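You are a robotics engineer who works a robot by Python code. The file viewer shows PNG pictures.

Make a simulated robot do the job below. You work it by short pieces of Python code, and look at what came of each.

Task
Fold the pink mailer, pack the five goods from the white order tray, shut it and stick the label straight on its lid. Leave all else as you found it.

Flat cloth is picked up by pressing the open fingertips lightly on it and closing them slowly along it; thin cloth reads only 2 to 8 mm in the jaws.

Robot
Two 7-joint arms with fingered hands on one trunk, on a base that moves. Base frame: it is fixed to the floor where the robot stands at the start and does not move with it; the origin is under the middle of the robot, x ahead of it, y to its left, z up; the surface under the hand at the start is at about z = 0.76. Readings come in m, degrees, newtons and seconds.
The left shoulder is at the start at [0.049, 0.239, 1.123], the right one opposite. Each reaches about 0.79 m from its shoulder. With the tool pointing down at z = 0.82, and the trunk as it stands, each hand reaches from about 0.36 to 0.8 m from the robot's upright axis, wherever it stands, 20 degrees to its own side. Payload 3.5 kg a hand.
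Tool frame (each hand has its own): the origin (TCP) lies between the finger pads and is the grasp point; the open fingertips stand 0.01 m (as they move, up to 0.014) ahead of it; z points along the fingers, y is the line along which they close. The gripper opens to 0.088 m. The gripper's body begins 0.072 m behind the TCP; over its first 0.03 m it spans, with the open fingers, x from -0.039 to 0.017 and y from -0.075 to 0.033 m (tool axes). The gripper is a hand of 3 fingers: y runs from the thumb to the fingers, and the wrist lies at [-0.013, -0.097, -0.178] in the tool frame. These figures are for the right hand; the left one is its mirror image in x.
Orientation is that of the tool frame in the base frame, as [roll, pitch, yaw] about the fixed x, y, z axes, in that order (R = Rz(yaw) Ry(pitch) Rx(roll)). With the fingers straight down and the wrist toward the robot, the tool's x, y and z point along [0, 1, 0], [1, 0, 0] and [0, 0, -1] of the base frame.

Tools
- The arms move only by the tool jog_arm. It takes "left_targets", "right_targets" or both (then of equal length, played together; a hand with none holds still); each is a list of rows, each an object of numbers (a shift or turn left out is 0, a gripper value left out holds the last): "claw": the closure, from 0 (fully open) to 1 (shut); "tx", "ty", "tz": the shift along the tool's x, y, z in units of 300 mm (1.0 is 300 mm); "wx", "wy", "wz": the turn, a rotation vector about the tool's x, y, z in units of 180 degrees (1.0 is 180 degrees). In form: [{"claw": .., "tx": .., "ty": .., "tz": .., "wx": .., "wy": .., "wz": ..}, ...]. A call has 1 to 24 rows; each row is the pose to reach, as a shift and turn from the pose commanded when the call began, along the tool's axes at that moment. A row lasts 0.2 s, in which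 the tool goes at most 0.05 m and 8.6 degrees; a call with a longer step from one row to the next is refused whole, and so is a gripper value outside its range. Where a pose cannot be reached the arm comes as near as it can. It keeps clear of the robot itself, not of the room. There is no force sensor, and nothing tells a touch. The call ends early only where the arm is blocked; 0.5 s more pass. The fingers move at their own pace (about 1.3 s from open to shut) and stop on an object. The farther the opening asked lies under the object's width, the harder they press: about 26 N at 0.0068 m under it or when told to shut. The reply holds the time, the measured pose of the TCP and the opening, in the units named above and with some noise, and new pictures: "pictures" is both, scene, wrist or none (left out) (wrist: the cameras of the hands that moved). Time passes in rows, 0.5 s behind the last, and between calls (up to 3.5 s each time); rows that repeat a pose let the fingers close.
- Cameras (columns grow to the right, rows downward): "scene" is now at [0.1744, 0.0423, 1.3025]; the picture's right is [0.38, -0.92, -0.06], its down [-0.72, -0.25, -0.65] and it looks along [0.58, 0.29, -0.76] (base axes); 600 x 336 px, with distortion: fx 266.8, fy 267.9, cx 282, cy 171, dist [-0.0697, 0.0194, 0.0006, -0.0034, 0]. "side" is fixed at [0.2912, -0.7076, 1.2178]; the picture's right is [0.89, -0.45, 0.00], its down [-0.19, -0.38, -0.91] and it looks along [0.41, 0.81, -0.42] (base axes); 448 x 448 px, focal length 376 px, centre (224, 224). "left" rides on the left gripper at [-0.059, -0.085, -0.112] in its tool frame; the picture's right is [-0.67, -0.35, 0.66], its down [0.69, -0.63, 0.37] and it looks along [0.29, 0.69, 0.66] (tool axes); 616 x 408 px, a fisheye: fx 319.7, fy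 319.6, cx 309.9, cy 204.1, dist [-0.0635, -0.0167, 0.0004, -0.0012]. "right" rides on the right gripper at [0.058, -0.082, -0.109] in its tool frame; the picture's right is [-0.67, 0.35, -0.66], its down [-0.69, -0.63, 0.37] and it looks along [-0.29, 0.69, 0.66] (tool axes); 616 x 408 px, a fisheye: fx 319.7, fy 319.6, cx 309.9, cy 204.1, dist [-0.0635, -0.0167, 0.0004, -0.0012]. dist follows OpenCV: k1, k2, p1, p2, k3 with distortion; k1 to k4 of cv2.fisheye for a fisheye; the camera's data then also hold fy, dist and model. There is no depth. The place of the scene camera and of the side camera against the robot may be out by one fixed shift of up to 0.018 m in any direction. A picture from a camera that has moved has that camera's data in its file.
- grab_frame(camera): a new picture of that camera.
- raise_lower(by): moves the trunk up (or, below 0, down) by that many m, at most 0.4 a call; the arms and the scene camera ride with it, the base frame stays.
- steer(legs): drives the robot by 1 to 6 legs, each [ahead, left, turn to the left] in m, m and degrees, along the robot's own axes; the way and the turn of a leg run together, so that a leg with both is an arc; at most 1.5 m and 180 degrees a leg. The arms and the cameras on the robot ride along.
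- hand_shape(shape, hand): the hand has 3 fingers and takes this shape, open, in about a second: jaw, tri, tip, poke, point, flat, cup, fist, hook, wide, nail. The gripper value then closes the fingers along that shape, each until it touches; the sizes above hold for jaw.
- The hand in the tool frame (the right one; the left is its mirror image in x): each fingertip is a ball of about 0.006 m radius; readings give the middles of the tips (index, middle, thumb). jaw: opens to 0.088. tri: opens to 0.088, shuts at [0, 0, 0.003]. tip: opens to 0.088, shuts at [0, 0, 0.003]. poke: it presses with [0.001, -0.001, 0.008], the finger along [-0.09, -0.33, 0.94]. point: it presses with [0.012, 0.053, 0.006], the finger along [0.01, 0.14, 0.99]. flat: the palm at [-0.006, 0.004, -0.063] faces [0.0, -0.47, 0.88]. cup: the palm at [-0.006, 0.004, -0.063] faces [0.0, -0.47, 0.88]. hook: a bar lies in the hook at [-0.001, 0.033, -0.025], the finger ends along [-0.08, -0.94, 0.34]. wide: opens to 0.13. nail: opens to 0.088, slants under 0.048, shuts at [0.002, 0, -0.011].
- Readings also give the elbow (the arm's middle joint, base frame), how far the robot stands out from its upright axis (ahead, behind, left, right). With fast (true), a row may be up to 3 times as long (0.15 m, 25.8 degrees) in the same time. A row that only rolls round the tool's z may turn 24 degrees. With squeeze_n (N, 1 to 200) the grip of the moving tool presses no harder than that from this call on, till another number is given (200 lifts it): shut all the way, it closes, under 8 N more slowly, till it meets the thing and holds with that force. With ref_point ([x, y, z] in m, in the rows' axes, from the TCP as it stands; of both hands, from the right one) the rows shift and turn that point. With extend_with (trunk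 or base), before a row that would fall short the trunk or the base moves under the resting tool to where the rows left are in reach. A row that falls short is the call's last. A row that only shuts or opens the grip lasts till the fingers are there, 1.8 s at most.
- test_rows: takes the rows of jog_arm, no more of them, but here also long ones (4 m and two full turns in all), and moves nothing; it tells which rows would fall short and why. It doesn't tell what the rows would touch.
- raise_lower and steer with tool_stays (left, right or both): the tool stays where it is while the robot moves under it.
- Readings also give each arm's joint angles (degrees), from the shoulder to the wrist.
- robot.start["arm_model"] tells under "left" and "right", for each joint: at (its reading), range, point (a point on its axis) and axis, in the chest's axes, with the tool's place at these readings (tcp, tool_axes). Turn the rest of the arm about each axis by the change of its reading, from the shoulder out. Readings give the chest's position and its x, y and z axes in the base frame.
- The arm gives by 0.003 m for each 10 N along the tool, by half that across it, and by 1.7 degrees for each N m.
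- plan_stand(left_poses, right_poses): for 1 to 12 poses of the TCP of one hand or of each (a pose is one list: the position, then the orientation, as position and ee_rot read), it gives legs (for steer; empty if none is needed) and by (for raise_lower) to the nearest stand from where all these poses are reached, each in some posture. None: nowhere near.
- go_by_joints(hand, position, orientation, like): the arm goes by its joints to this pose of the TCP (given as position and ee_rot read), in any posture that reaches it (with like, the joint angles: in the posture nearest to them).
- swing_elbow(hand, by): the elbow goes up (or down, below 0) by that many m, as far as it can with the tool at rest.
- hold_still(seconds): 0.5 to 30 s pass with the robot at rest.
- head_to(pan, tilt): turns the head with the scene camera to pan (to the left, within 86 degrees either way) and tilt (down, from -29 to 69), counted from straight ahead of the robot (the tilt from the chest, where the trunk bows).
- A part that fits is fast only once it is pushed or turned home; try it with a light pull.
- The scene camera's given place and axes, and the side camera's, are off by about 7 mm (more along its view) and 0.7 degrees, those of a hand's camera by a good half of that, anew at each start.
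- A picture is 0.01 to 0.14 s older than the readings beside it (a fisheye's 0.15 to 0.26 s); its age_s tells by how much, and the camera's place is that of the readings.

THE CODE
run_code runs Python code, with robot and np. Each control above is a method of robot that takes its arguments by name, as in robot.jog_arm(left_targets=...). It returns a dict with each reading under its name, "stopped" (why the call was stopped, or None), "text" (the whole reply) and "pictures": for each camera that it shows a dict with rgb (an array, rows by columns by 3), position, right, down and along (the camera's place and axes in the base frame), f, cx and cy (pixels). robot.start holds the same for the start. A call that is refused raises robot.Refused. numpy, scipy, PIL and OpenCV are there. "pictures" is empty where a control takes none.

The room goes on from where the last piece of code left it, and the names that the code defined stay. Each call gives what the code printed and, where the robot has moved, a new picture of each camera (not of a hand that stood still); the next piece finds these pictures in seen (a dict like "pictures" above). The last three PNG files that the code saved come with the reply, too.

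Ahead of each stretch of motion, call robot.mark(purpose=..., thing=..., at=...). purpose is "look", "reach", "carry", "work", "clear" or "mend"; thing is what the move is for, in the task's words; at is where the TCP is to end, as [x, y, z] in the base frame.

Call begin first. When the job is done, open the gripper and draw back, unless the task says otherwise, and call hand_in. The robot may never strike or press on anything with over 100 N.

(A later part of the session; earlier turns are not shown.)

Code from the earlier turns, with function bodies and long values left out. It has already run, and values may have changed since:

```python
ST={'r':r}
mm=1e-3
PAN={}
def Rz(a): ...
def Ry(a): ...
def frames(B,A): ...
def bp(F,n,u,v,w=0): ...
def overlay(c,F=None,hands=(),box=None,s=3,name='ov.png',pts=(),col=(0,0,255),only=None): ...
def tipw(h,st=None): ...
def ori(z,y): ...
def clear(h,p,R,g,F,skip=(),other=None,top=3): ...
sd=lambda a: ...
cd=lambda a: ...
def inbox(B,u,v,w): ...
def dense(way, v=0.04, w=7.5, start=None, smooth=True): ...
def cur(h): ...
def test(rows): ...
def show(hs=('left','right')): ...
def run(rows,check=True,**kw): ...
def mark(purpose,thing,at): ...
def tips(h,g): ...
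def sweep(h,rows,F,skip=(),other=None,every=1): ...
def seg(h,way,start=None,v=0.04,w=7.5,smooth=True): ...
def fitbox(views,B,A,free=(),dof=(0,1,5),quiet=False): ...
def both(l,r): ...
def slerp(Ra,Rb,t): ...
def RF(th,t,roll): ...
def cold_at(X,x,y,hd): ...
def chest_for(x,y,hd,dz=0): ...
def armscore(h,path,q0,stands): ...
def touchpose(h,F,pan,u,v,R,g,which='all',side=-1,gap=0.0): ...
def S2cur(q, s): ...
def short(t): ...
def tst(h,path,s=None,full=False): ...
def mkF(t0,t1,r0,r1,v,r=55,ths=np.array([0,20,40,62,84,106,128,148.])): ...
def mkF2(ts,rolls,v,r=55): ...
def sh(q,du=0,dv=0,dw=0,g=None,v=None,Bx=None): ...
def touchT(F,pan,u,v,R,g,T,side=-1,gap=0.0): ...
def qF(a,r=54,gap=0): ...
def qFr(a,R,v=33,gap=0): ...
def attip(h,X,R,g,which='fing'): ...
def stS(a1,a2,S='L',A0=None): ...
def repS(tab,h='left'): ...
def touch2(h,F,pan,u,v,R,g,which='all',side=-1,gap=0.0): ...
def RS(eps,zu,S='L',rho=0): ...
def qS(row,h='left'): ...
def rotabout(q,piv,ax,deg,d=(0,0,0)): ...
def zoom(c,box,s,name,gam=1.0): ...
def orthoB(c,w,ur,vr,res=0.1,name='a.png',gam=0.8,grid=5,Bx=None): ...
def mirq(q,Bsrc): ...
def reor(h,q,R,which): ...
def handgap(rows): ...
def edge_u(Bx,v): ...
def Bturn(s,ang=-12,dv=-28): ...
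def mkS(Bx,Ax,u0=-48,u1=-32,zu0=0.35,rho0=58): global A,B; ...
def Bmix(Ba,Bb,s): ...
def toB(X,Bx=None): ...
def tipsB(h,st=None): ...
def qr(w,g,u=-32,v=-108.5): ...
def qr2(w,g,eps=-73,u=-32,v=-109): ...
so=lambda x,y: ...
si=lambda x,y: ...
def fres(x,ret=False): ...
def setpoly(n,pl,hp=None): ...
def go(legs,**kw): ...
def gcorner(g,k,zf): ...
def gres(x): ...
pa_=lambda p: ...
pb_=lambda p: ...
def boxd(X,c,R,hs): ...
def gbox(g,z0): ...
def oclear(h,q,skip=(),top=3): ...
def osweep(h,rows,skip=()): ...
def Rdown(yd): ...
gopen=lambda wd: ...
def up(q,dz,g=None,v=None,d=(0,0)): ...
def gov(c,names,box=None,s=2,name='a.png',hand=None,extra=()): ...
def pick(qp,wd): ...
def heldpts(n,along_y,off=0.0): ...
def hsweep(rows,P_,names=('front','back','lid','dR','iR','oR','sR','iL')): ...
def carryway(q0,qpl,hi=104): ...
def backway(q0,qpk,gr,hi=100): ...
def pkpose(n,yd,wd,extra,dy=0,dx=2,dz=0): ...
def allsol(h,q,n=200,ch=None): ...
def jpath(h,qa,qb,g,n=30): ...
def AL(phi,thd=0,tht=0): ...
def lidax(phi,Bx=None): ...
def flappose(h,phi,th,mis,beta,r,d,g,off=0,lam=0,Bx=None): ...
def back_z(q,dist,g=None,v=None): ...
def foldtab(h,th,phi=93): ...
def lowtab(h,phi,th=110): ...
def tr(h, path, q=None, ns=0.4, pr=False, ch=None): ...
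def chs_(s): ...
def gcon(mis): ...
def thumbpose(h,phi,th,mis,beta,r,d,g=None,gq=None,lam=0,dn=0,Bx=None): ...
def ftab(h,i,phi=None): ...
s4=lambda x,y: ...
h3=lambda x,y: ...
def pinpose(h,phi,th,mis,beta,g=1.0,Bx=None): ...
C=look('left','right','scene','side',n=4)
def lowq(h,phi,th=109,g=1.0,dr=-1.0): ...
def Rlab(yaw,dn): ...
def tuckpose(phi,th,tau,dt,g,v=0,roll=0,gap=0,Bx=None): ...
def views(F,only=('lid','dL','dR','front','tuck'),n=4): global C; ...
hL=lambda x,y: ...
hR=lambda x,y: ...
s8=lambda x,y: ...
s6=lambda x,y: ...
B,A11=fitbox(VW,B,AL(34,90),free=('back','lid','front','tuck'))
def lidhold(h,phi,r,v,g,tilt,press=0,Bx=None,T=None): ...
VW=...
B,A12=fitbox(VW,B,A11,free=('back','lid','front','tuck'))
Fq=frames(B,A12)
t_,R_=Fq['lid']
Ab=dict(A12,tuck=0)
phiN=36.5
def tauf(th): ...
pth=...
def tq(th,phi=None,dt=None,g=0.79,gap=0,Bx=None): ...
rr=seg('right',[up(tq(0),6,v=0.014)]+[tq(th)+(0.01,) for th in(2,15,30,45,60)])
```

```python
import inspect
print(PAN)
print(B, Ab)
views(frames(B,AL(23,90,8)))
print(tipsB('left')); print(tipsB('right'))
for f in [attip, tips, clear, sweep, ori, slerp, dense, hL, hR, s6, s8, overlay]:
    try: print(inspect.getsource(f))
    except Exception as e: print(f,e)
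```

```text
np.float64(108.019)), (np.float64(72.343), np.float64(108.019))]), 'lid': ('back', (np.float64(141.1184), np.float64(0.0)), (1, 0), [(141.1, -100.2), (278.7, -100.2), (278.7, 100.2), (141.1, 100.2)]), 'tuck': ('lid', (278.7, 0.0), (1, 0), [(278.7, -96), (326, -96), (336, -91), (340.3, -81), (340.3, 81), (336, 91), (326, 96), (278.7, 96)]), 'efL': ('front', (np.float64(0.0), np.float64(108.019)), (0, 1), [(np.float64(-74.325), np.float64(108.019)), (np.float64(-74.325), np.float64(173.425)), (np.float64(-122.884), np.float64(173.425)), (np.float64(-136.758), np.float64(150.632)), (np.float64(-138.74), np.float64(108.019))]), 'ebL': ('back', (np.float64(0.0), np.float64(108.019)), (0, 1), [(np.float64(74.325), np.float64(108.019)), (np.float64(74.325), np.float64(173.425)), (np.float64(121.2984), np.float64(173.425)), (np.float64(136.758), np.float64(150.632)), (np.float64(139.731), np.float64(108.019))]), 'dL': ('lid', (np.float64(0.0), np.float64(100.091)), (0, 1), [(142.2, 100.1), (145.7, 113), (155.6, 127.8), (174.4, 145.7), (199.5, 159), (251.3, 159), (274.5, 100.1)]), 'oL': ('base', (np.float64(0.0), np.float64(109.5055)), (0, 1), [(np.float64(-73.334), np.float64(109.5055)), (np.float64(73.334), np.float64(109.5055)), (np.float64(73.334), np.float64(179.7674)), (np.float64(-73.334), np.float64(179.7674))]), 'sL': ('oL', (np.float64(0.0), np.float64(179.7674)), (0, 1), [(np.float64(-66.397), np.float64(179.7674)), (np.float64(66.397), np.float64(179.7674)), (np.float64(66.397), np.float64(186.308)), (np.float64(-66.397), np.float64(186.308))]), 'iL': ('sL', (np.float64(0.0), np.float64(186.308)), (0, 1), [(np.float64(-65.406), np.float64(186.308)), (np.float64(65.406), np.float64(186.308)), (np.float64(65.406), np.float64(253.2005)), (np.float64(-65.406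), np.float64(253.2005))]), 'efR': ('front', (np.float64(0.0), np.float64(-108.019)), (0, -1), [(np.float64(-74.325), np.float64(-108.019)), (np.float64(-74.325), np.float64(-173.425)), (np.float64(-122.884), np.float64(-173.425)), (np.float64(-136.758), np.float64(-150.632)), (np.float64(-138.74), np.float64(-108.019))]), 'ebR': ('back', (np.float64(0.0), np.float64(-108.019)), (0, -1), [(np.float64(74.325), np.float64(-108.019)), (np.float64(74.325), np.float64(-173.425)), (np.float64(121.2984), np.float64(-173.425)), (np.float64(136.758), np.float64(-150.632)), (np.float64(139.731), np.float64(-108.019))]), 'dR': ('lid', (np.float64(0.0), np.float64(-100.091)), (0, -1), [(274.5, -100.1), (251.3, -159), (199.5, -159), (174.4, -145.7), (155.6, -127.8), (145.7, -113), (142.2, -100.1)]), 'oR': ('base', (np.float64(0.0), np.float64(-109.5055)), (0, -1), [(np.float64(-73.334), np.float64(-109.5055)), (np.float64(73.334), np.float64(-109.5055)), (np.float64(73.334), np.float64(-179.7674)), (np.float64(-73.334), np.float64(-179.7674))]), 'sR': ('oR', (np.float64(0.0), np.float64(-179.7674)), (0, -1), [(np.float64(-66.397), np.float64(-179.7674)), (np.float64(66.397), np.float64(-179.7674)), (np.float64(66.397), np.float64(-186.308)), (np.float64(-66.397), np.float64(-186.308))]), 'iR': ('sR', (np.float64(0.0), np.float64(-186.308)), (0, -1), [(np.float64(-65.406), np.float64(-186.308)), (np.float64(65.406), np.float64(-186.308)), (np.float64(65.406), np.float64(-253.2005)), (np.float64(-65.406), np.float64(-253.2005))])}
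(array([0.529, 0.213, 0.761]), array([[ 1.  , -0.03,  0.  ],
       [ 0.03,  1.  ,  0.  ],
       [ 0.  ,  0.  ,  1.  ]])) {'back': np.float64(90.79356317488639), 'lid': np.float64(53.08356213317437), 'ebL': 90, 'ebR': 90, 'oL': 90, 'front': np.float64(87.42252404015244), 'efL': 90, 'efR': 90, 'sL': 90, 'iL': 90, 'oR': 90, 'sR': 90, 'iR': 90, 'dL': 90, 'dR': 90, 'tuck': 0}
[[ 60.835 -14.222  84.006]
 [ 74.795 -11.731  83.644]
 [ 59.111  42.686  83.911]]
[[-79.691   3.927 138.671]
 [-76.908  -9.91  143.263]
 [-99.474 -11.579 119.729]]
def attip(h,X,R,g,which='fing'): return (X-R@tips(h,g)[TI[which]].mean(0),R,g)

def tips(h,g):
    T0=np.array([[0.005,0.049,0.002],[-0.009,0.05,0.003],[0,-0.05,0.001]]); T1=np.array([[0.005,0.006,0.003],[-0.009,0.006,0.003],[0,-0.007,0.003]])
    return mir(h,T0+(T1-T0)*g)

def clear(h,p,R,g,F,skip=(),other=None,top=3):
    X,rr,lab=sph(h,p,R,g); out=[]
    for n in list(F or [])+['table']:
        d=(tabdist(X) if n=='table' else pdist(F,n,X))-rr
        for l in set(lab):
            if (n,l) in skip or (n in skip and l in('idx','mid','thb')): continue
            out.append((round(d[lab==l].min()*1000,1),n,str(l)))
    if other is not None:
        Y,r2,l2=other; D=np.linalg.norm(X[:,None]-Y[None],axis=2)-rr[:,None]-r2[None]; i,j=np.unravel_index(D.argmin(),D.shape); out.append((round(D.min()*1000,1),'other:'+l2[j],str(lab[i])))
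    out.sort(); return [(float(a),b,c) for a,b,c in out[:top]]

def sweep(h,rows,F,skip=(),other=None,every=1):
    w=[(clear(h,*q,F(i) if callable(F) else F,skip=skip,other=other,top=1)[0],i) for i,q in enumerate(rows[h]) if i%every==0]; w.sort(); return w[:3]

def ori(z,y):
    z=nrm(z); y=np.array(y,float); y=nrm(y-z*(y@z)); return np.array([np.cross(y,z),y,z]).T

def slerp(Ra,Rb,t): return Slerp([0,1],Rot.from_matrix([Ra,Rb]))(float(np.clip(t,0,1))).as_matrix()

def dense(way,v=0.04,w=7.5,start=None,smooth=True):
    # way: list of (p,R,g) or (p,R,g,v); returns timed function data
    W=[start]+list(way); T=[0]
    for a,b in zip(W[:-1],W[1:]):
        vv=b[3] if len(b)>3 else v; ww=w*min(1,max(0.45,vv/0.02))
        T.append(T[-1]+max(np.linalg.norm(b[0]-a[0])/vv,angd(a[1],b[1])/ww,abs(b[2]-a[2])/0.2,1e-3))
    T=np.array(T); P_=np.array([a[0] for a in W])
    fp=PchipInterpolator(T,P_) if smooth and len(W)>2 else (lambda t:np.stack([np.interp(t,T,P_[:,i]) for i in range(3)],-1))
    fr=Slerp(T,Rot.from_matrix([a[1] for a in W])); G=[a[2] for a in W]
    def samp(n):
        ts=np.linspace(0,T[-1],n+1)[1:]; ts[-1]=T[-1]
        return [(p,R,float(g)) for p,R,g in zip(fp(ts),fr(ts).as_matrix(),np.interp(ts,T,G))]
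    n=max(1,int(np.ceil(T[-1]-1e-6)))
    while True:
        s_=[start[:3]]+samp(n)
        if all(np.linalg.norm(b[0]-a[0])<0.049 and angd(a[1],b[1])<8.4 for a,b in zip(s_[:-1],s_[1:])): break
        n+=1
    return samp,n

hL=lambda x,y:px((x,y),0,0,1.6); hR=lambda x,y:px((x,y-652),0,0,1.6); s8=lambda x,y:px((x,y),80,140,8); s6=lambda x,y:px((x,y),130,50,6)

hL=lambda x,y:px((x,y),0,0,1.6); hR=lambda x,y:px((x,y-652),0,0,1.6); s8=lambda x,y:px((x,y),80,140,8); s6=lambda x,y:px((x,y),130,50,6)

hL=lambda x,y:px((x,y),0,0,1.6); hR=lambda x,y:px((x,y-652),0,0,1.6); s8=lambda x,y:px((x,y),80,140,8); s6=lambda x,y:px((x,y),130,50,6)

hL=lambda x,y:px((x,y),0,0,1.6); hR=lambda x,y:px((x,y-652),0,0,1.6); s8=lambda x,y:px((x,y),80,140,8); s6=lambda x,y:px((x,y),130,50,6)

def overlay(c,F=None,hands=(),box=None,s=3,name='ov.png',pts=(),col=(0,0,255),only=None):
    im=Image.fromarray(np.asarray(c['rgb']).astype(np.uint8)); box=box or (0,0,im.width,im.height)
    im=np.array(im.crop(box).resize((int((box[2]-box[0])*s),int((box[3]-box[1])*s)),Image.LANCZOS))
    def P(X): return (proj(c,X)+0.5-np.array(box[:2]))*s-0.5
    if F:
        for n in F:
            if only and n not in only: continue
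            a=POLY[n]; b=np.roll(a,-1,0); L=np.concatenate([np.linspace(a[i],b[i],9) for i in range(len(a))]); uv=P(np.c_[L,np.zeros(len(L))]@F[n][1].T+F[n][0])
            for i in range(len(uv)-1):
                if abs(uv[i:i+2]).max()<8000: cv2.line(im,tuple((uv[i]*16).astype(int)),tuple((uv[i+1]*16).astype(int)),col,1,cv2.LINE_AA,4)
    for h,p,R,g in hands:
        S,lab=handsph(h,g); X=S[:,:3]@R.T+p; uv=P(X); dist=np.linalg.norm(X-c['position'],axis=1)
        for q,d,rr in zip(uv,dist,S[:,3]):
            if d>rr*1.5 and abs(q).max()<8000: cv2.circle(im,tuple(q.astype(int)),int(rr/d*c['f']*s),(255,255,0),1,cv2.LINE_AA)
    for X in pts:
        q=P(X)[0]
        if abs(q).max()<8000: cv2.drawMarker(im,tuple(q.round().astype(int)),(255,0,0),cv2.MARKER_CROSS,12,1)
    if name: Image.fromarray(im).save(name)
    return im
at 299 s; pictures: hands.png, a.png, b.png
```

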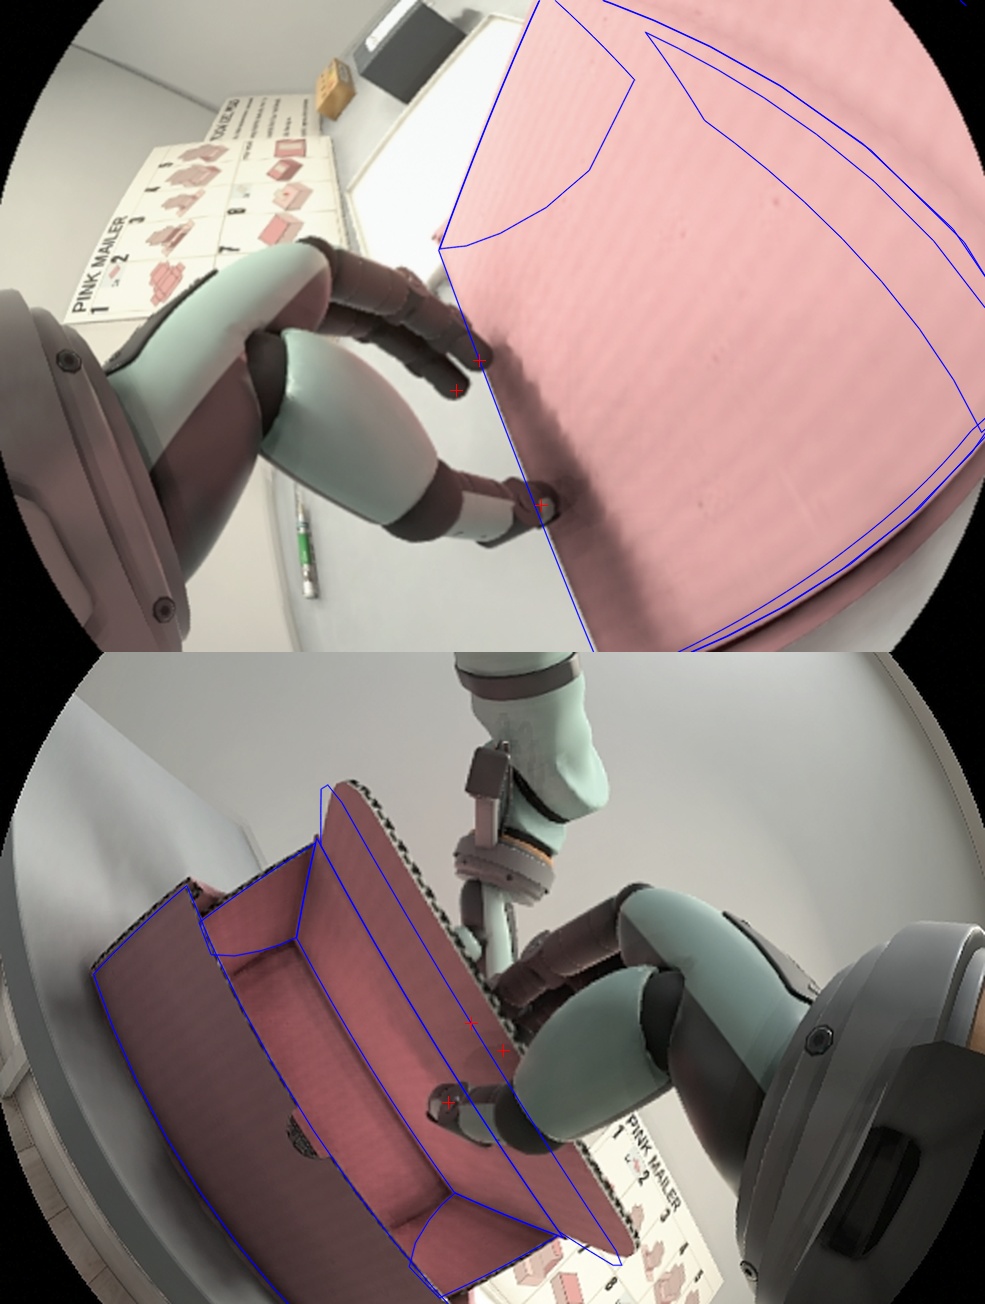

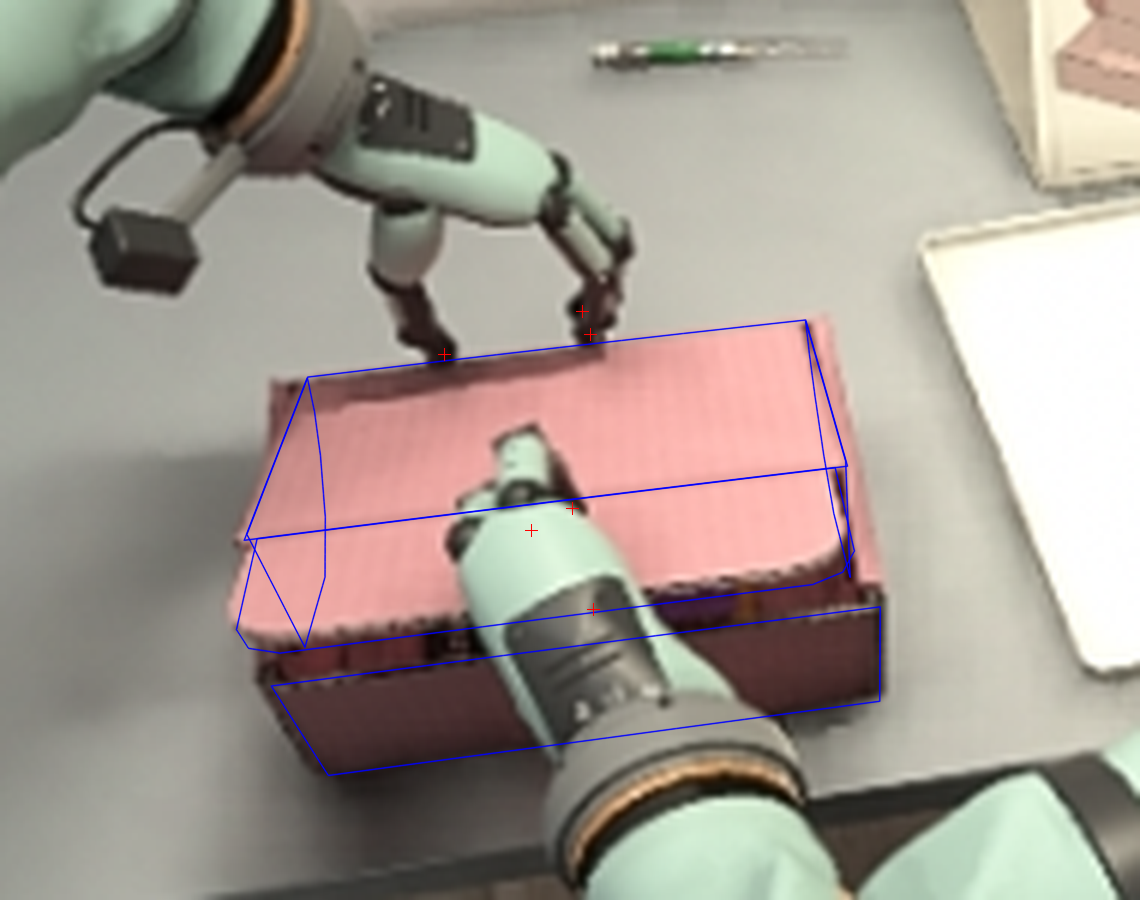

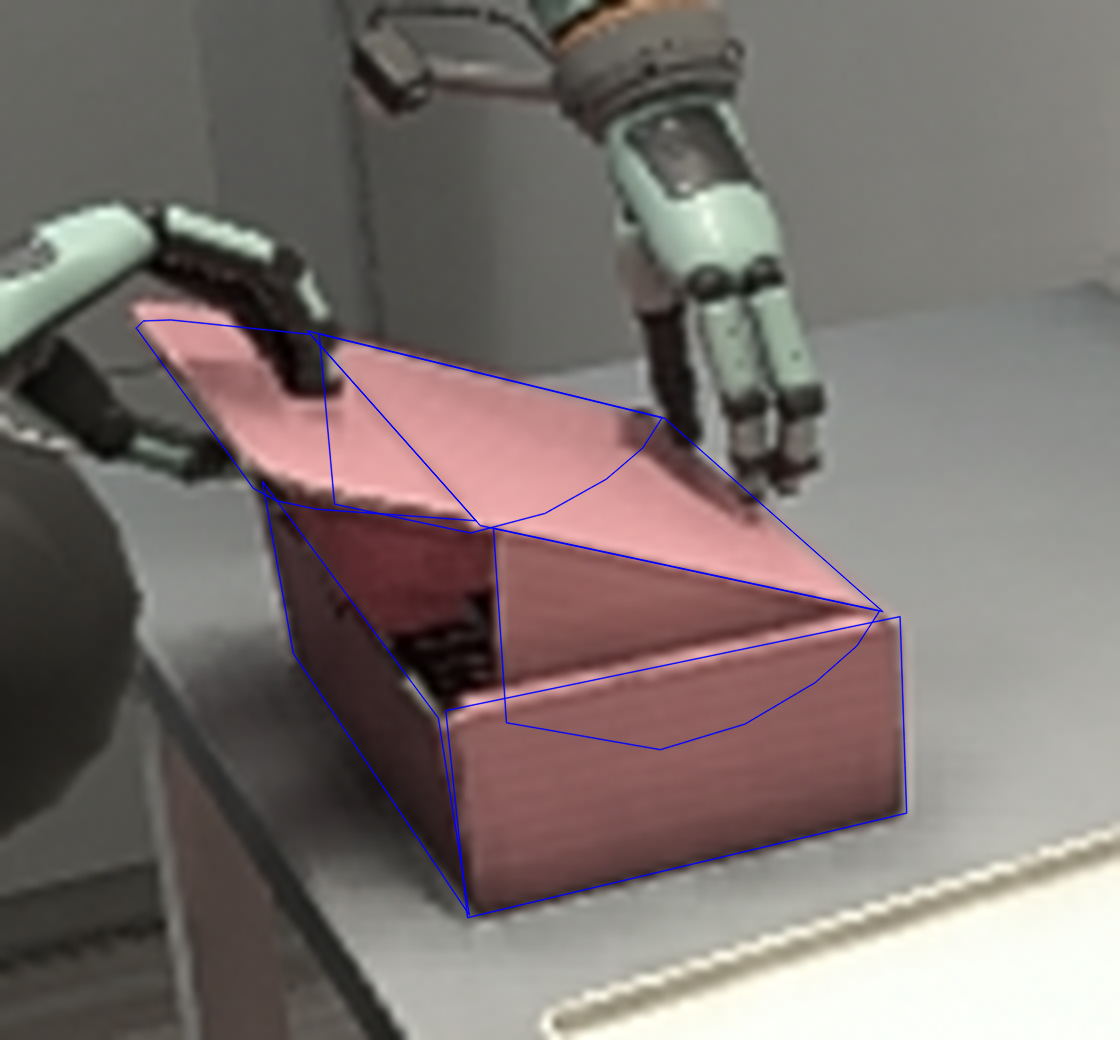

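```python
VW=[(C['right'],{('tuck',340.3,81):hR(352,781),('tuck',340.3,-81):hR(640,1240),('lid',278.7,100.2):hR(317,836),('lid',278.7,-100.2):hR(560,1236)}),
    (C['side'],{('lid',278.7,-100.2):s8(480,524),('lid',141.1,-100.2):s8(880,610)}),
    (C['scene'],{('lid',141.1,100.2):s6(308,377),('lid',141.1,-100.2):s6(806,320)})]
Bn,An=fitbox(VW,B,AL(23,90,3),free=('lid','tuck'),dof=())
print('phi',180-An['back']-An['lid'])
```

```text
box [0.529 0.213 0.761] rpy [0.  0.  1.7] {'back': 90.8, 'lid': 66.1, 'ebL': 90.0, 'ebR': 90.0, 'oL': 90.0, 'front': 87.4, 'efL': 90.0, 'efR': 90.0, 'sL': 90.0, 'iL': 90.0, 'oR': 90.0, 'sR': 90.0, 'iR': 90.0, 'dL': 90.0, 'dR': 90.0, 'tuck': 2.9} res [9.9 7.1 1.2 2.2 0.2 0.4 0.1 0. ]
phi 23.05647181282258
at 299 s; pictures: none, as the robot has not moved
```

```python
PP=np.array([-0.001,0,0.003])
def pinT(phi,th,tau,dt=49,g=1.0,v=-2,roll=0,yaw=0,off=0,Bx=None):
    Bx=Bx or B; Fq=frames(Bx,AL(phi,90,th)); X=bp(Fq,'tuck',278.7+dt,v)-Fq['tuck'][1][:,2]*off*mm
    R=Bx[1]@ori((sd(tau)*0+cd(tau),0,-sd(tau)),(sd(tau),0,cd(tau)))@Ry(yaw)@Rz(-roll)
    return (X-R@PP,R,g)
q=cur('right'); print(np.round(B[1].T@q[1],2))
print(np.round(B[1].T@tq(0)[1],2), np.round(B[1].T@tq(60)[1],2))
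q0=pinT(23,3,10,g=0.75); print(toB(q0[0]), np.round(B[1].T@q0[1],2))
overlay(C['right'],frames(B,AL(23,90,2)),(),None,1.6,'ov.png',pts=list(tipw('right')),only=('lid','tuck','front'))
```

```text
[[-0.23  0.64  0.73]
 [ 0.94  0.34 -0.  ]
 [-0.25  0.69 -0.68]]
[[-0.34  0.94  0.  ]
 [ 0.94  0.34  0.  ]
 [ 0.    0.   -1.  ]] [[-0.23  0.64  0.73]
 [ 0.94  0.34 -0.  ]
 [-0.25  0.69 -0.68]]
[[-104.253   -1.     139.806]] [[-0.    0.17  0.98]
 [ 1.   -0.   -0.  ]
 [ 0.    0.98 -0.17]]
at 299 s; pictures: ov.png
```

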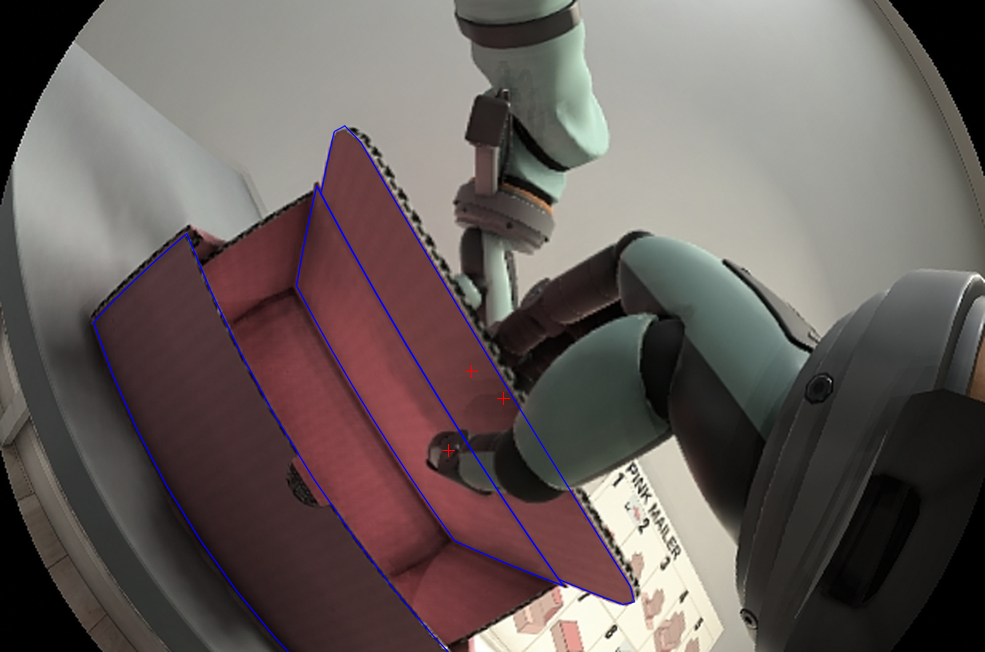

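```python
def foldpath(taumin=-15,roll=0,yaw=0,phim=44,thm=85):
    K=[(23,2,10),(29,10,6),(35,25,0),(40,42,-8),(phim-1,60,max(taumin,-14)),(phim,75,taumin),(phim,thm,taumin)]
    return [pinT(a,b,max(c,taumin),roll=roll,yaw=yaw) for a,b,c in K],K
for roll in (0,10,20):
  for yaw in (0,15):
    for tm in (-15,-5):
        P,K=foldpath(tm,roll,yaw)
        pre=[cur('right'),pinT(23,2,10,g=0.75,roll=roll,yaw=yaw)]
        print(roll,yaw,tm,tr('right',pre+P))
P,K=foldpath()
print(tst('right',[pinT(23,2,10,g=0.75)]+P))
for q,k in zip(P,K): print(k,np.round(toB(q[0])[0]),clear('right',q[0],q[1],0.97,frames(B,AL(k[0],90,k[1])),skip=('tuck',)), clear('right',q[0],q[1],0.97,{'tuck':frames(B,AL(k[0],90,k[1]))['tuck']},top=3))
```

```text
0 0 -15 (array([  51.,    3.,  -80.,   58.,  -59., -121.,  160.]), np.float64(0.0), 12, array([ 0.22, -0.04,  0.89]))
0 0 -5 (array([  53.,    8.,  -83.,   72.,  -49., -117.,  150.]), np.float64(0.0), 22, array([ 0.23, -0.07,  0.89]))
0 15 -15 (array([  53.,   12.,  -84.,   67.,  -66., -110.,  163.]), np.float64(0.0), 9, array([ 0.24, -0.09,  0.9 ]))
0 15 -5 (array([  55.,   16.,  -87.,   78.,  -56., -106.,  155.]), np.float64(0.0), 17, array([ 0.25, -0.11,  0.91]))
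10 0 -15 (array([  56.,    8.,  -88.,   64.,  -53., -121.,  150.]), np.float64(0.0), 22, array([ 0.24, -0.06,  0.9 ]))
10 0 -5 (array([  58.,   12.,  -90.,   76.,  -43., -117.,  142.]), np.float64(0.0), 30, array([ 0.26, -0.08,  0.91]))
10 15 -15 (array([  58.,   16.,  -92.,   70.,  -61., -111.,  154.]), np.float64(0.0), 18, array([ 0.26, -0.1 ,  0.92]))
10 15 -5 (array([  60.,   19.,  -94.,   81.,  -52., -107.,  148.]), np.float64(0.0), 24, array([ 0.27, -0.12,  0.93]))
20 0 -15 (array([  60.,   11.,  -95.,   69.,  -48., -120.,  139.]), np.float64(0.0), 30, array([ 0.26, -0.07,  0.92]))
20 0 -5 (array([  62.,   15.,  -96.,   80.,  -39., -116.,  133.]), np.float64(0.0), 30, array([ 0.27, -0.09,  0.93]))
20 15 -15 (array([  63.,   19.,  -99.,   74.,  -58., -110.,  145.]), np.float64(0.0), 27, array([ 0.28, -0.11,  0.94]))
20 15 -5 (array([  65.,   22., -100.,   84.,  -50., -105.,  140.]), np.float64(0.0), 29, array([ 0.29, -0.12,  0.95]))
OK
(23, 2, 10) [-104.   -1.  141.] [(41.4, 'lid', 'thb'), (44.1, 'lid', 'idx'), (44.1, 'lid', 'mid')] [(0.4, 'tuck', 'idx'), (0.4, 'tuck', 'mid'), (1.3, 'tuck', 'thb')]
(29, 10, 6) [-98.  -1. 152.] [(41.1, 'lid', 'thb'), (44.3, 'lid', 'mid'), (44.4, 'lid', 'idx')] [(0.3, 'tuck', 'idx'), (0.3, 'tuck', 'mid'), (1.3, 'tuck', 'thb')]
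(35, 25, 0) [-93.  -1. 156.] [(41.5, 'lid', 'thb'), (44.0, 'lid', 'idx'), (44.0, 'lid', 'mid')] [(0.4, 'tuck', 'idx'), (0.4, 'tuck', 'mid'), (1.4, 'tuck', 'thb')]
(40, 42, -8) [-86.  -1. 155.] [(42.1, 'lid', 'thb'), (43.5, 'lid', 'idx'), (43.5, 'lid', 'mid')] [(0.4, 'tuck', 'idx'), (0.5, 'tuck', 'mid'), (1.5, 'tuck', 'thb')]
(43, 60, -14) [-79.  -1. 148.] [(42.4, 'lid', 'idx'), (42.4, 'lid', 'mid'), (43.4, 'lid', 'thb')] [(0.5, 'tuck', 'idx'), (0.5, 'tuck', 'mid'), (1.4, 'tuck', 'thb')]
(44, 75, -15) [-72.  -1. 138.] [(37.8, 'table', 'cam'), (40.7, 'lid', 'idx'), (40.7, 'lid', 'mid')] [(-0.8, 'tuck', 'thb'), (0.2, 'tuck', 'idx'), (0.2, 'tuck', 'mid')]
(44, 85, -15) [-67.  -1. 131.] [(29.9, 'table', 'cam'), (35.8, 'front', 'thb'), (35.9, 'table', 'flg')] [(-2.8, 'tuck', 'thb'), (-0.2, 'tuck', 'idx'), (-0.2, 'tuck', 'mid')]
at 299 s; pictures: scene, side
```

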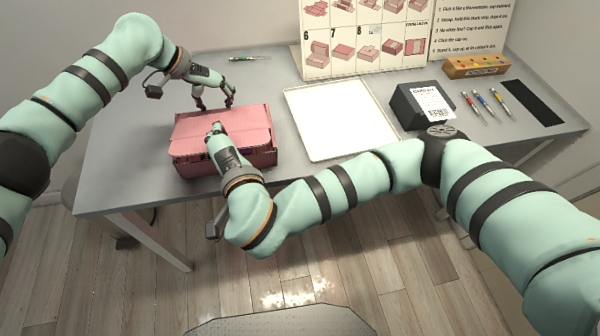

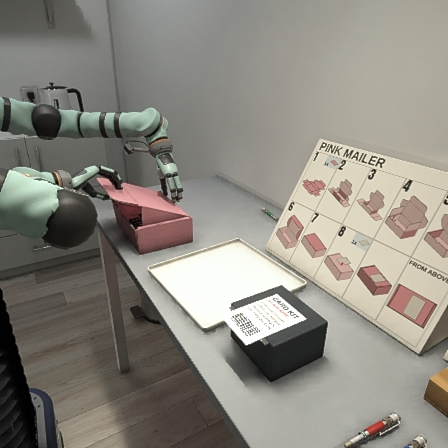

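```python
F23=frames(B,AL(23,90,2))
print('now',clear('right',*cur('right'),F23,top=4))
r_=seg('right',[pinT(23,2,36,dt=39,g=0.72,roll=14,v=-4,off=-1),pinT(23,2,10,g=0.72)],v=0.03)
for q in r_: print(np.round(toB(q[0])[0]),round(q[2],2),clear('right',*q,F23,top=3))
ql=cur('left'); print(np.round(B[1].T@ql[1],3))
T=tips('left',0.5); print(T)
Rl=B[1]@ori((0,0,-1),(0,-1,0))
ys=np.linspace(-15,15,121); k=np.argmin([abs((B[1].T@(Rz(a)@Rl)@(T[0]-T[2]))[0]) for a in ys]); Rl=Rz(ys[k])@Rl; print(ys[k])
def backstop(u,w,v=6,g=0.5): return (inbox(B,u,v,w)-Rl@(T[0]+T[2])/2,Rl,g)
for u in (80,81,82):
    print(u,clear('left',*backstop(u,61),frames(B,AL(23,90,2)),top=3))
l_=seg('left',[backstop(82,82,12),backstop(82.5,68,8),backstop(80.5,61)],v=0.02)
for q in l_: print(np.round(toB(q[0])[0]),clear('left',*q,F23,top=2))
print(test(both(l_,r_)))
```

```text
now [(-1.0, 'tuck', 'idx'), (3.5, 'tuck', 'mid'), (3.5, 'tuck', 'thb'), (23.7, 'lid', 'mid')]
[-94.  -4. 136.] 0.74 [(4.7, 'tuck', 'thb'), (5.7, 'tuck', 'idx'), (9.5, 'tuck', 'mid')]
[-96.  -3. 138.] 0.72 [(7.0, 'tuck', 'thb'), (8.8, 'tuck', 'idx'), (11.9, 'tuck', 'mid')]
[-97.  -2. 139.] 0.72 [(8.6, 'tuck', 'thb'), (10.1, 'tuck', 'idx'), (12.6, 'tuck', 'mid')]
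[-99.  -2. 140.] 0.72 [(10.2, 'tuck', 'thb'), (11.0, 'tuck', 'idx'), (12.7, 'tuck', 'mid')]
[-102.   -1.  140.] 0.72 [(11.2, 'tuck', 'idx'), (11.8, 'tuck', 'thb'), (12.3, 'tuck', 'mid')]
[-104.   -1.  141.] 0.72 [(10.9, 'tuck', 'idx'), (11.2, 'tuck', 'mid'), (12.0, 'tuck', 'thb')]
[[ 0.994  0.098  0.052]
 [ 0.098 -0.995  0.005]
 [ 0.052  0.    -0.999]]
[[-0.005  0.028  0.003]
 [ 0.009  0.028  0.003]
 [-0.    -0.029  0.002]]
5.0
80 [(0.5, 'back', 'thb'), (0.5, 'lid', 'thb'), (1.1, 'back', 'idx')]
81 [(1.5, 'back', 'thb'), (1.5, 'lid', 'thb'), (2.1, 'back', 'idx')]
82 [(2.5, 'back', 'thb'), (2.5, 'lid', 'thb'), (3.1, 'back', 'idx')]
[81. 12. 87.] [(10.2, 'back', 'idx'), (10.2, 'lid', 'idx')]
[85. 10. 79.] [(6.4, 'back', 'idx'), (6.4, 'lid', 'idx')]
[83.  6. 63.] [(1.0, 'back', 'thb'), (1.0, 'lid', 'thb')]
every row is in reach
at 299 s; pictures: scene, side
```

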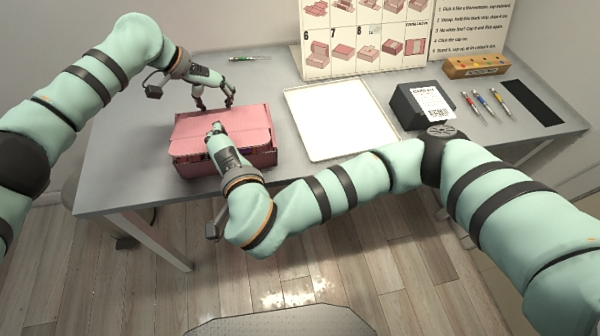

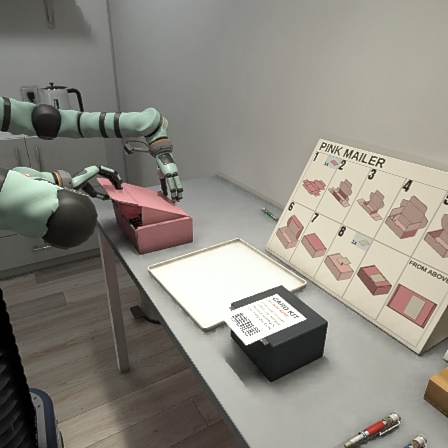

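```python
l_=seg('left',[backstop(81,83,12),backstop(84,70,8),backstop(80.8,61)],v=0.009)
for q in l_: print(np.round(toB(q[0])[0]),clear('left',*q,F23,top=1))
mark('mend','tuck flap of the pink mailer',r_[-1][0])
run(both(l_,r_))
views(frames(B,AL(23,90,2)))
print(tipsB('left')); print(tipsB('right'))
```

```text
[72. 12. 89.] [(8.4, 'lid', 'idx')]
[80. 12. 87.] [(10.0, 'back', 'idx')]
[84. 12. 85.] [(10.0, 'back', 'idx')]
[86. 10. 78.] [(7.0, 'back', 'idx')]
[86.  7. 70.] [(5.5, 'back', 'idx')]
[83.  6. 63.] [(1.3, 'back', 'thb')]
NOT RUN: left hand would fall short: row 5 (row 5: the arm is stretched; short by 0.009 m and 0.0 degrees; the last pose is in reach with the trunk moved by -0.1 m; with extend_with the robot looks for a place from which the rows are in reach)
[[ 60.835 -14.222  84.006]
 [ 74.795 -11.731  83.644]
 [ 59.111  42.686  83.911]]
[[-79.691   3.927 138.671]
 [-76.908  -9.91  143.263]
 [-99.474 -11.579 119.729]]
at 299 s; pictures: scene, side, hands.png, a.png, b.png
```

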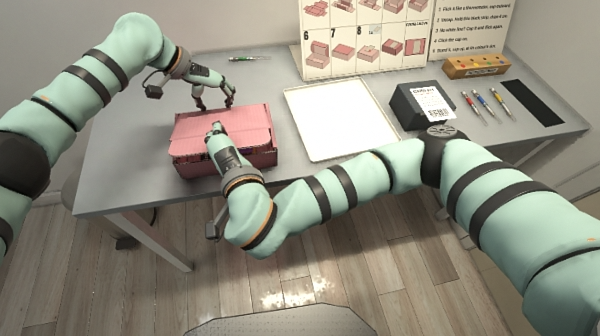

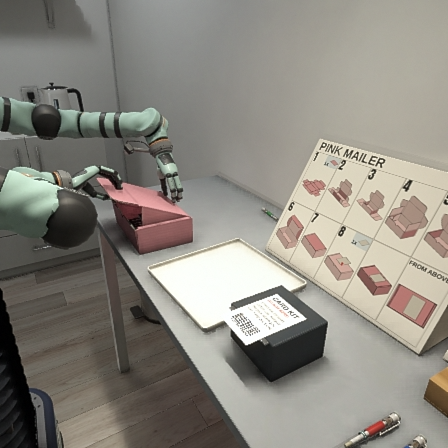

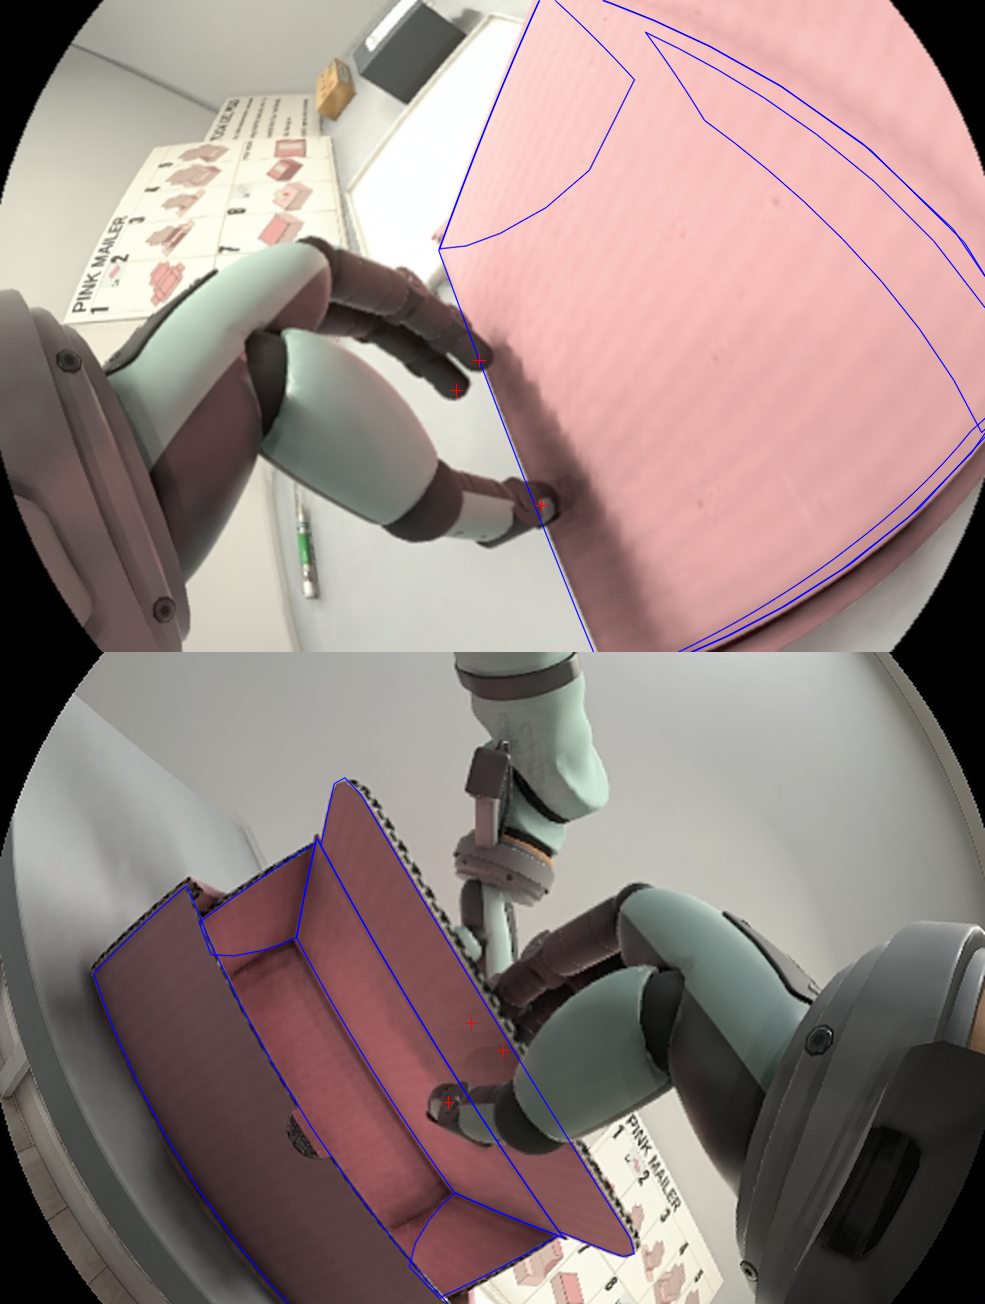

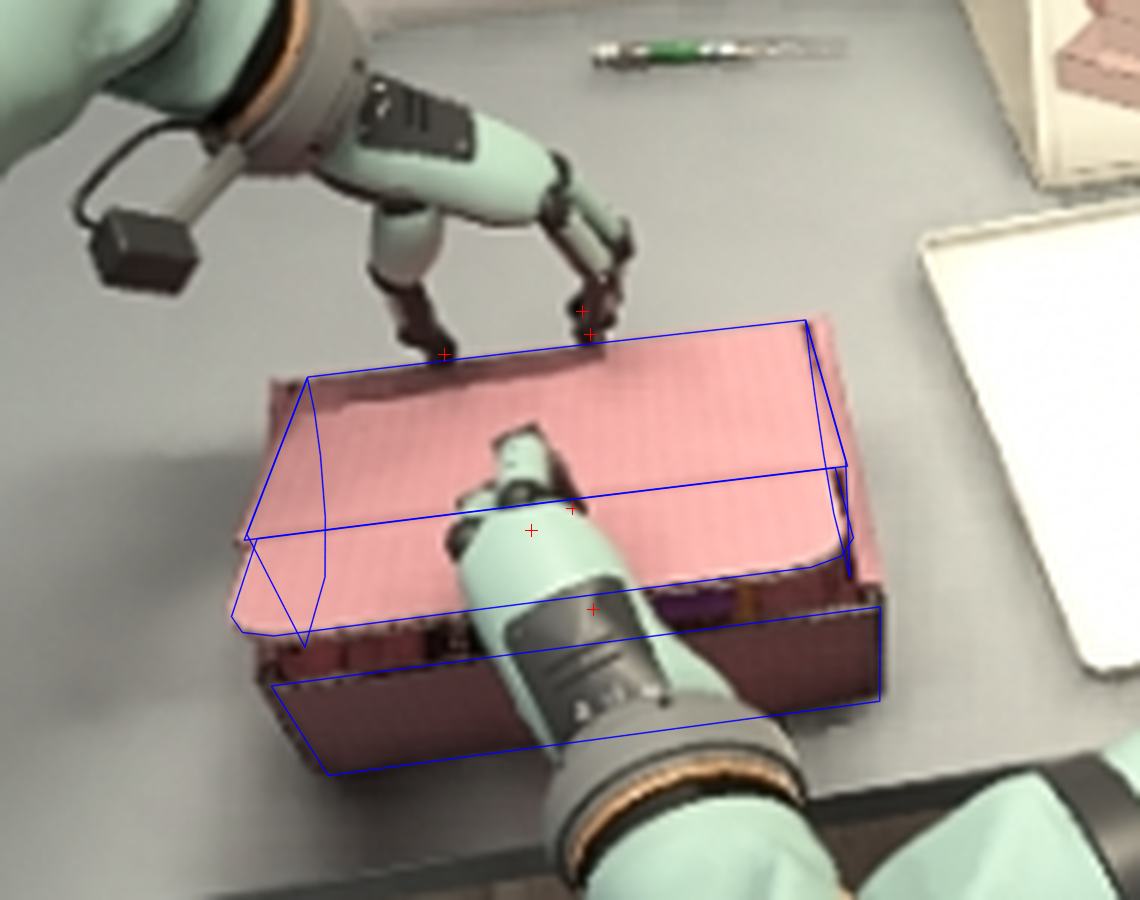

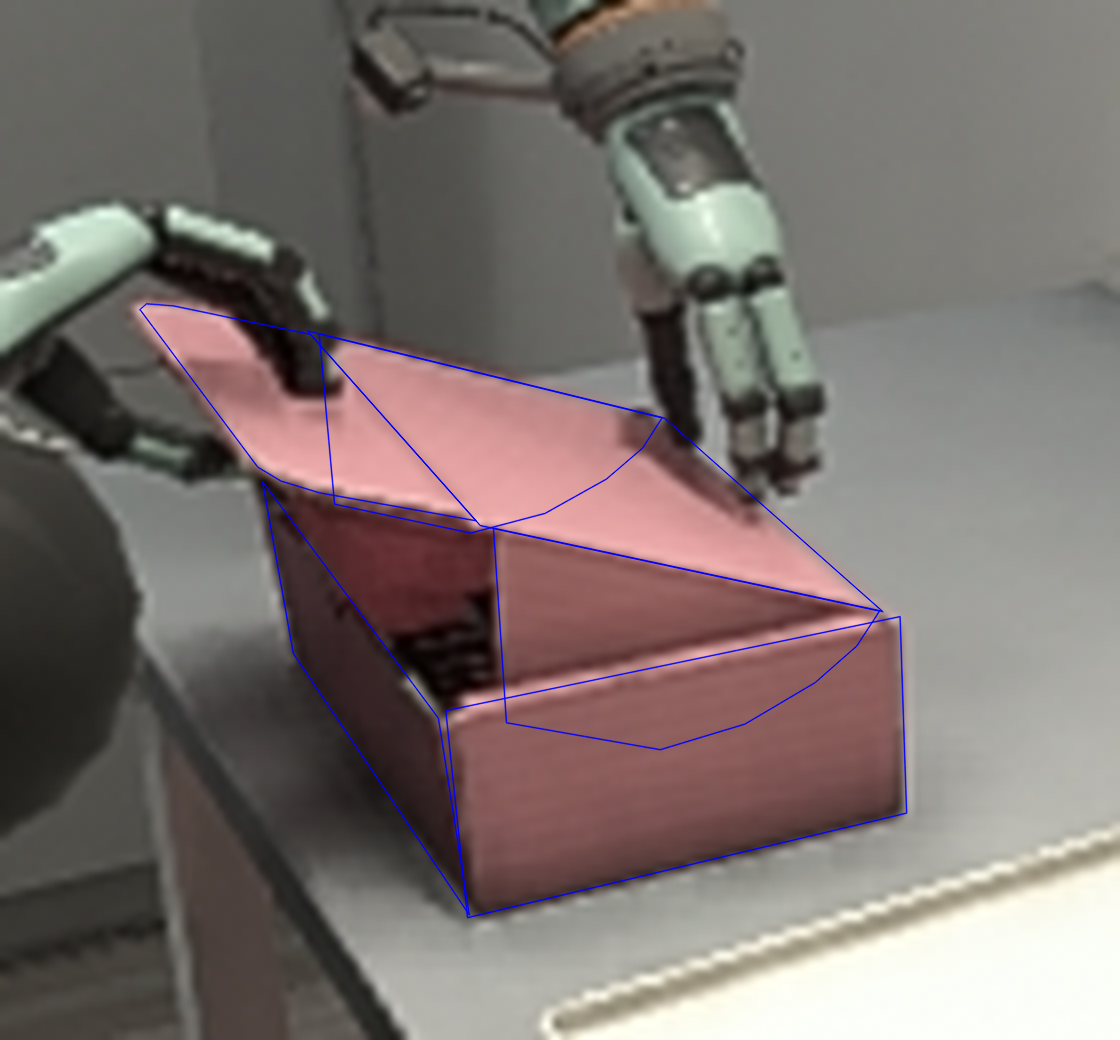

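```python
Rl0=B[1]@ori((sd(8),0,-cd(8)),(0,-1,0))
k=np.argmin([abs((B[1].T@(Rz(a)@Rl0)@(T[0]-T[2]))[0]) for a in ys]); Rl=Rz(ys[k])@Rl0; print(ys[k])
for u in (81,82,83): print(u,clear('left',*backstop(u,62,12),frames(B,AL(44,90,2)),top=3))
l_=seg('left',[backstop(82,83,14),backstop(85,70,12),backstop(82,62,12)],v=0.009)
for q in l_: print(np.round(toB(q[0])[0]),clear('left',*q,F23,top=1))
print(test(both(l_,r_))); print(tr('left',[cur('left')]+l_))
```

```text
5.0
81 [(0.5, 'back', 'thb'), (0.5, 'lid', 'thb'), (1.0, 'lid', 'idx')]
82 [(1.5, 'back', 'thb'), (1.5, 'lid', 'thb'), (2.0, 'lid', 'idx')]
83 [(2.5, 'back', 'thb'), (2.5, 'lid', 'thb'), (3.0, 'lid', 'idx')]
[74. 14. 89.] [(8.8, 'lid', 'idx')]
[82. 14. 87.] [(10.3, 'back', 'idx')]
[86. 13. 83.] [(9.4, 'back', 'idx')]
[87. 12. 73.] [(6.8, 'lid', 'idx')]
[84. 12. 65.] [(1.5, 'back', 'thb')]
every row is in reach
(array([ 75.,  26., -47.,  43., 112., -74., -47.]), np.float64(0.0), 41, array([0.32, 0.43, 1.03]))
at 299 s; pictures: scene, side
```

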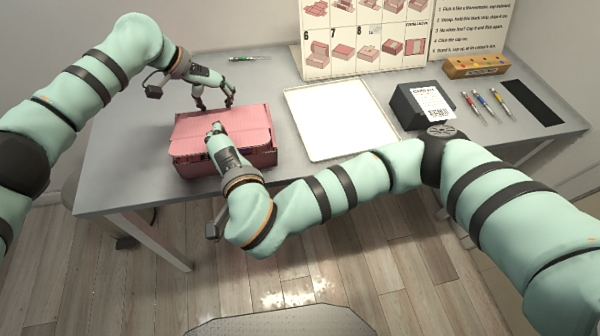

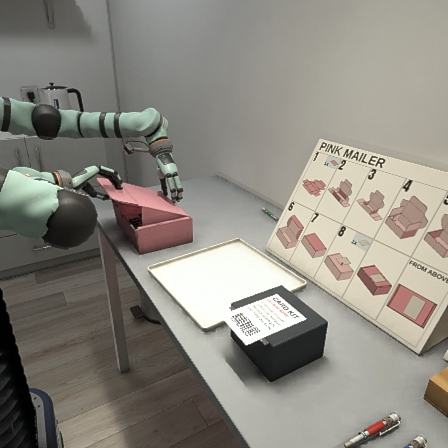

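```python
for tl in (8,4,0):
  for v in (12,30):
    Rl0=B[1]@ori((sd(tl),0,-cd(tl)),(0,-1,0)); Rl=Rz(5)@Rl0
    q=backstop(82,62,v)
    print(tl,v,[[c for c in clear('left',*q,frames(B,AL(ph,90,30)),top=30) if c[2] in('cam','flg','wr','palm')][0] for ph in (40,44)], tst('left',[backstop(85,70,v),q]), tr('left',[cur('left'),q])[0])
```

```text
8 12 [(14.9, 'lid', 'cam'), (6.8, 'lid', 'cam')] OK [ 75.  26. -48.  43. 112. -74. -47.]
8 30 [(15.6, 'dL', 'cam'), (7.8, 'dL', 'cam')] OK [ 74.  28. -47.  44. 113. -75. -47.]
4 12 [(23.2, 'lid', 'cam'), (15.3, 'lid', 'cam')] OK [ 78.  22. -47.  33. 116. -79. -49.]
4 30 [(23.9, 'dL', 'cam'), (16.2, 'dL', 'cam')] OK [ 77.  24. -46.  35. 117. -80. -49.]
0 12 [(31.4, 'lid', 'cam'), (23.7, 'lid', 'cam')] left hand would fall short: row 1 (row 1: the arm is stretched; short by 0.004 m and 0.0 degrees; the last pose is in reach with the trunk moved by -0.1 m; with extend_with the robot looks for a place from which the rows are in re [ 85.  15. -45.  11. 121. -85. -57.]
0 30 [(32.1, 'dL', 'cam'), (24.5, 'dL', 'cam')] OK [ 83.  18. -45.  17. 122. -86. -55.]
at 299 s; pictures: scene, side
```

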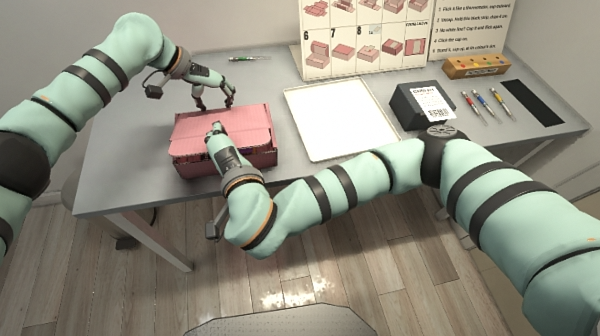

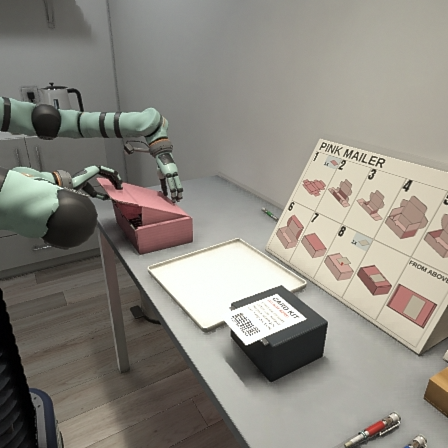

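```python
Rl=Rz(5)@B[1]@ori((sd(3.5),0,-cd(3.5)),(0,-1,0))
l_=seg('left',[backstop(81,83,14),backstop(84,70,14),backstop(81.2,62,14)],v=0.009)
print([clear('left',*q,F23,top=1) for q in l_])
mark('mend','tuck flap of the pink mailer',r_[-1][0])
run(both(l_,r_))
views(frames(B,AL(23,90,2)))
print(tipsB('left')); print(tipsB('right'))
```

```text
[[(8.7, 'lid', 'idx')], [(10.0, 'back', 'idx')], [(8.7, 'back', 'idx')], [(5.8, 'back', 'idx')], [(1.4, 'back', 'thb')]]
left p [0.613 0.231 0.826] dp mm [0.6 1.9 0.6] dR 0.4 w 0.044 q [78.4, 22.5, -46.7, 33.2, 116.8, -79.7, -48.5]
right p [0.426 0.21  0.901] dp mm [ 1.2  0.9 -0.8] dR 0.1 w 0.0264 q [58.2, 13.3, -90.4, 94.0, -23.7, -127.8, 142.9]
t 301.5 chest [-0.0191, 0.1521, 1.1217] None
[[ 82.268 -12.465  62.171]
 [ 96.253 -10.1    61.903]
 [ 81.054  44.456  61.906]]
[[ -96.327    5.373  158.065]
 [ -96.347   -9.327  158.575]
 [-104.44    -0.623  120.906]]
at 301 s; pictures: scene, right, left, side, hands.png, a.png, b.png
```

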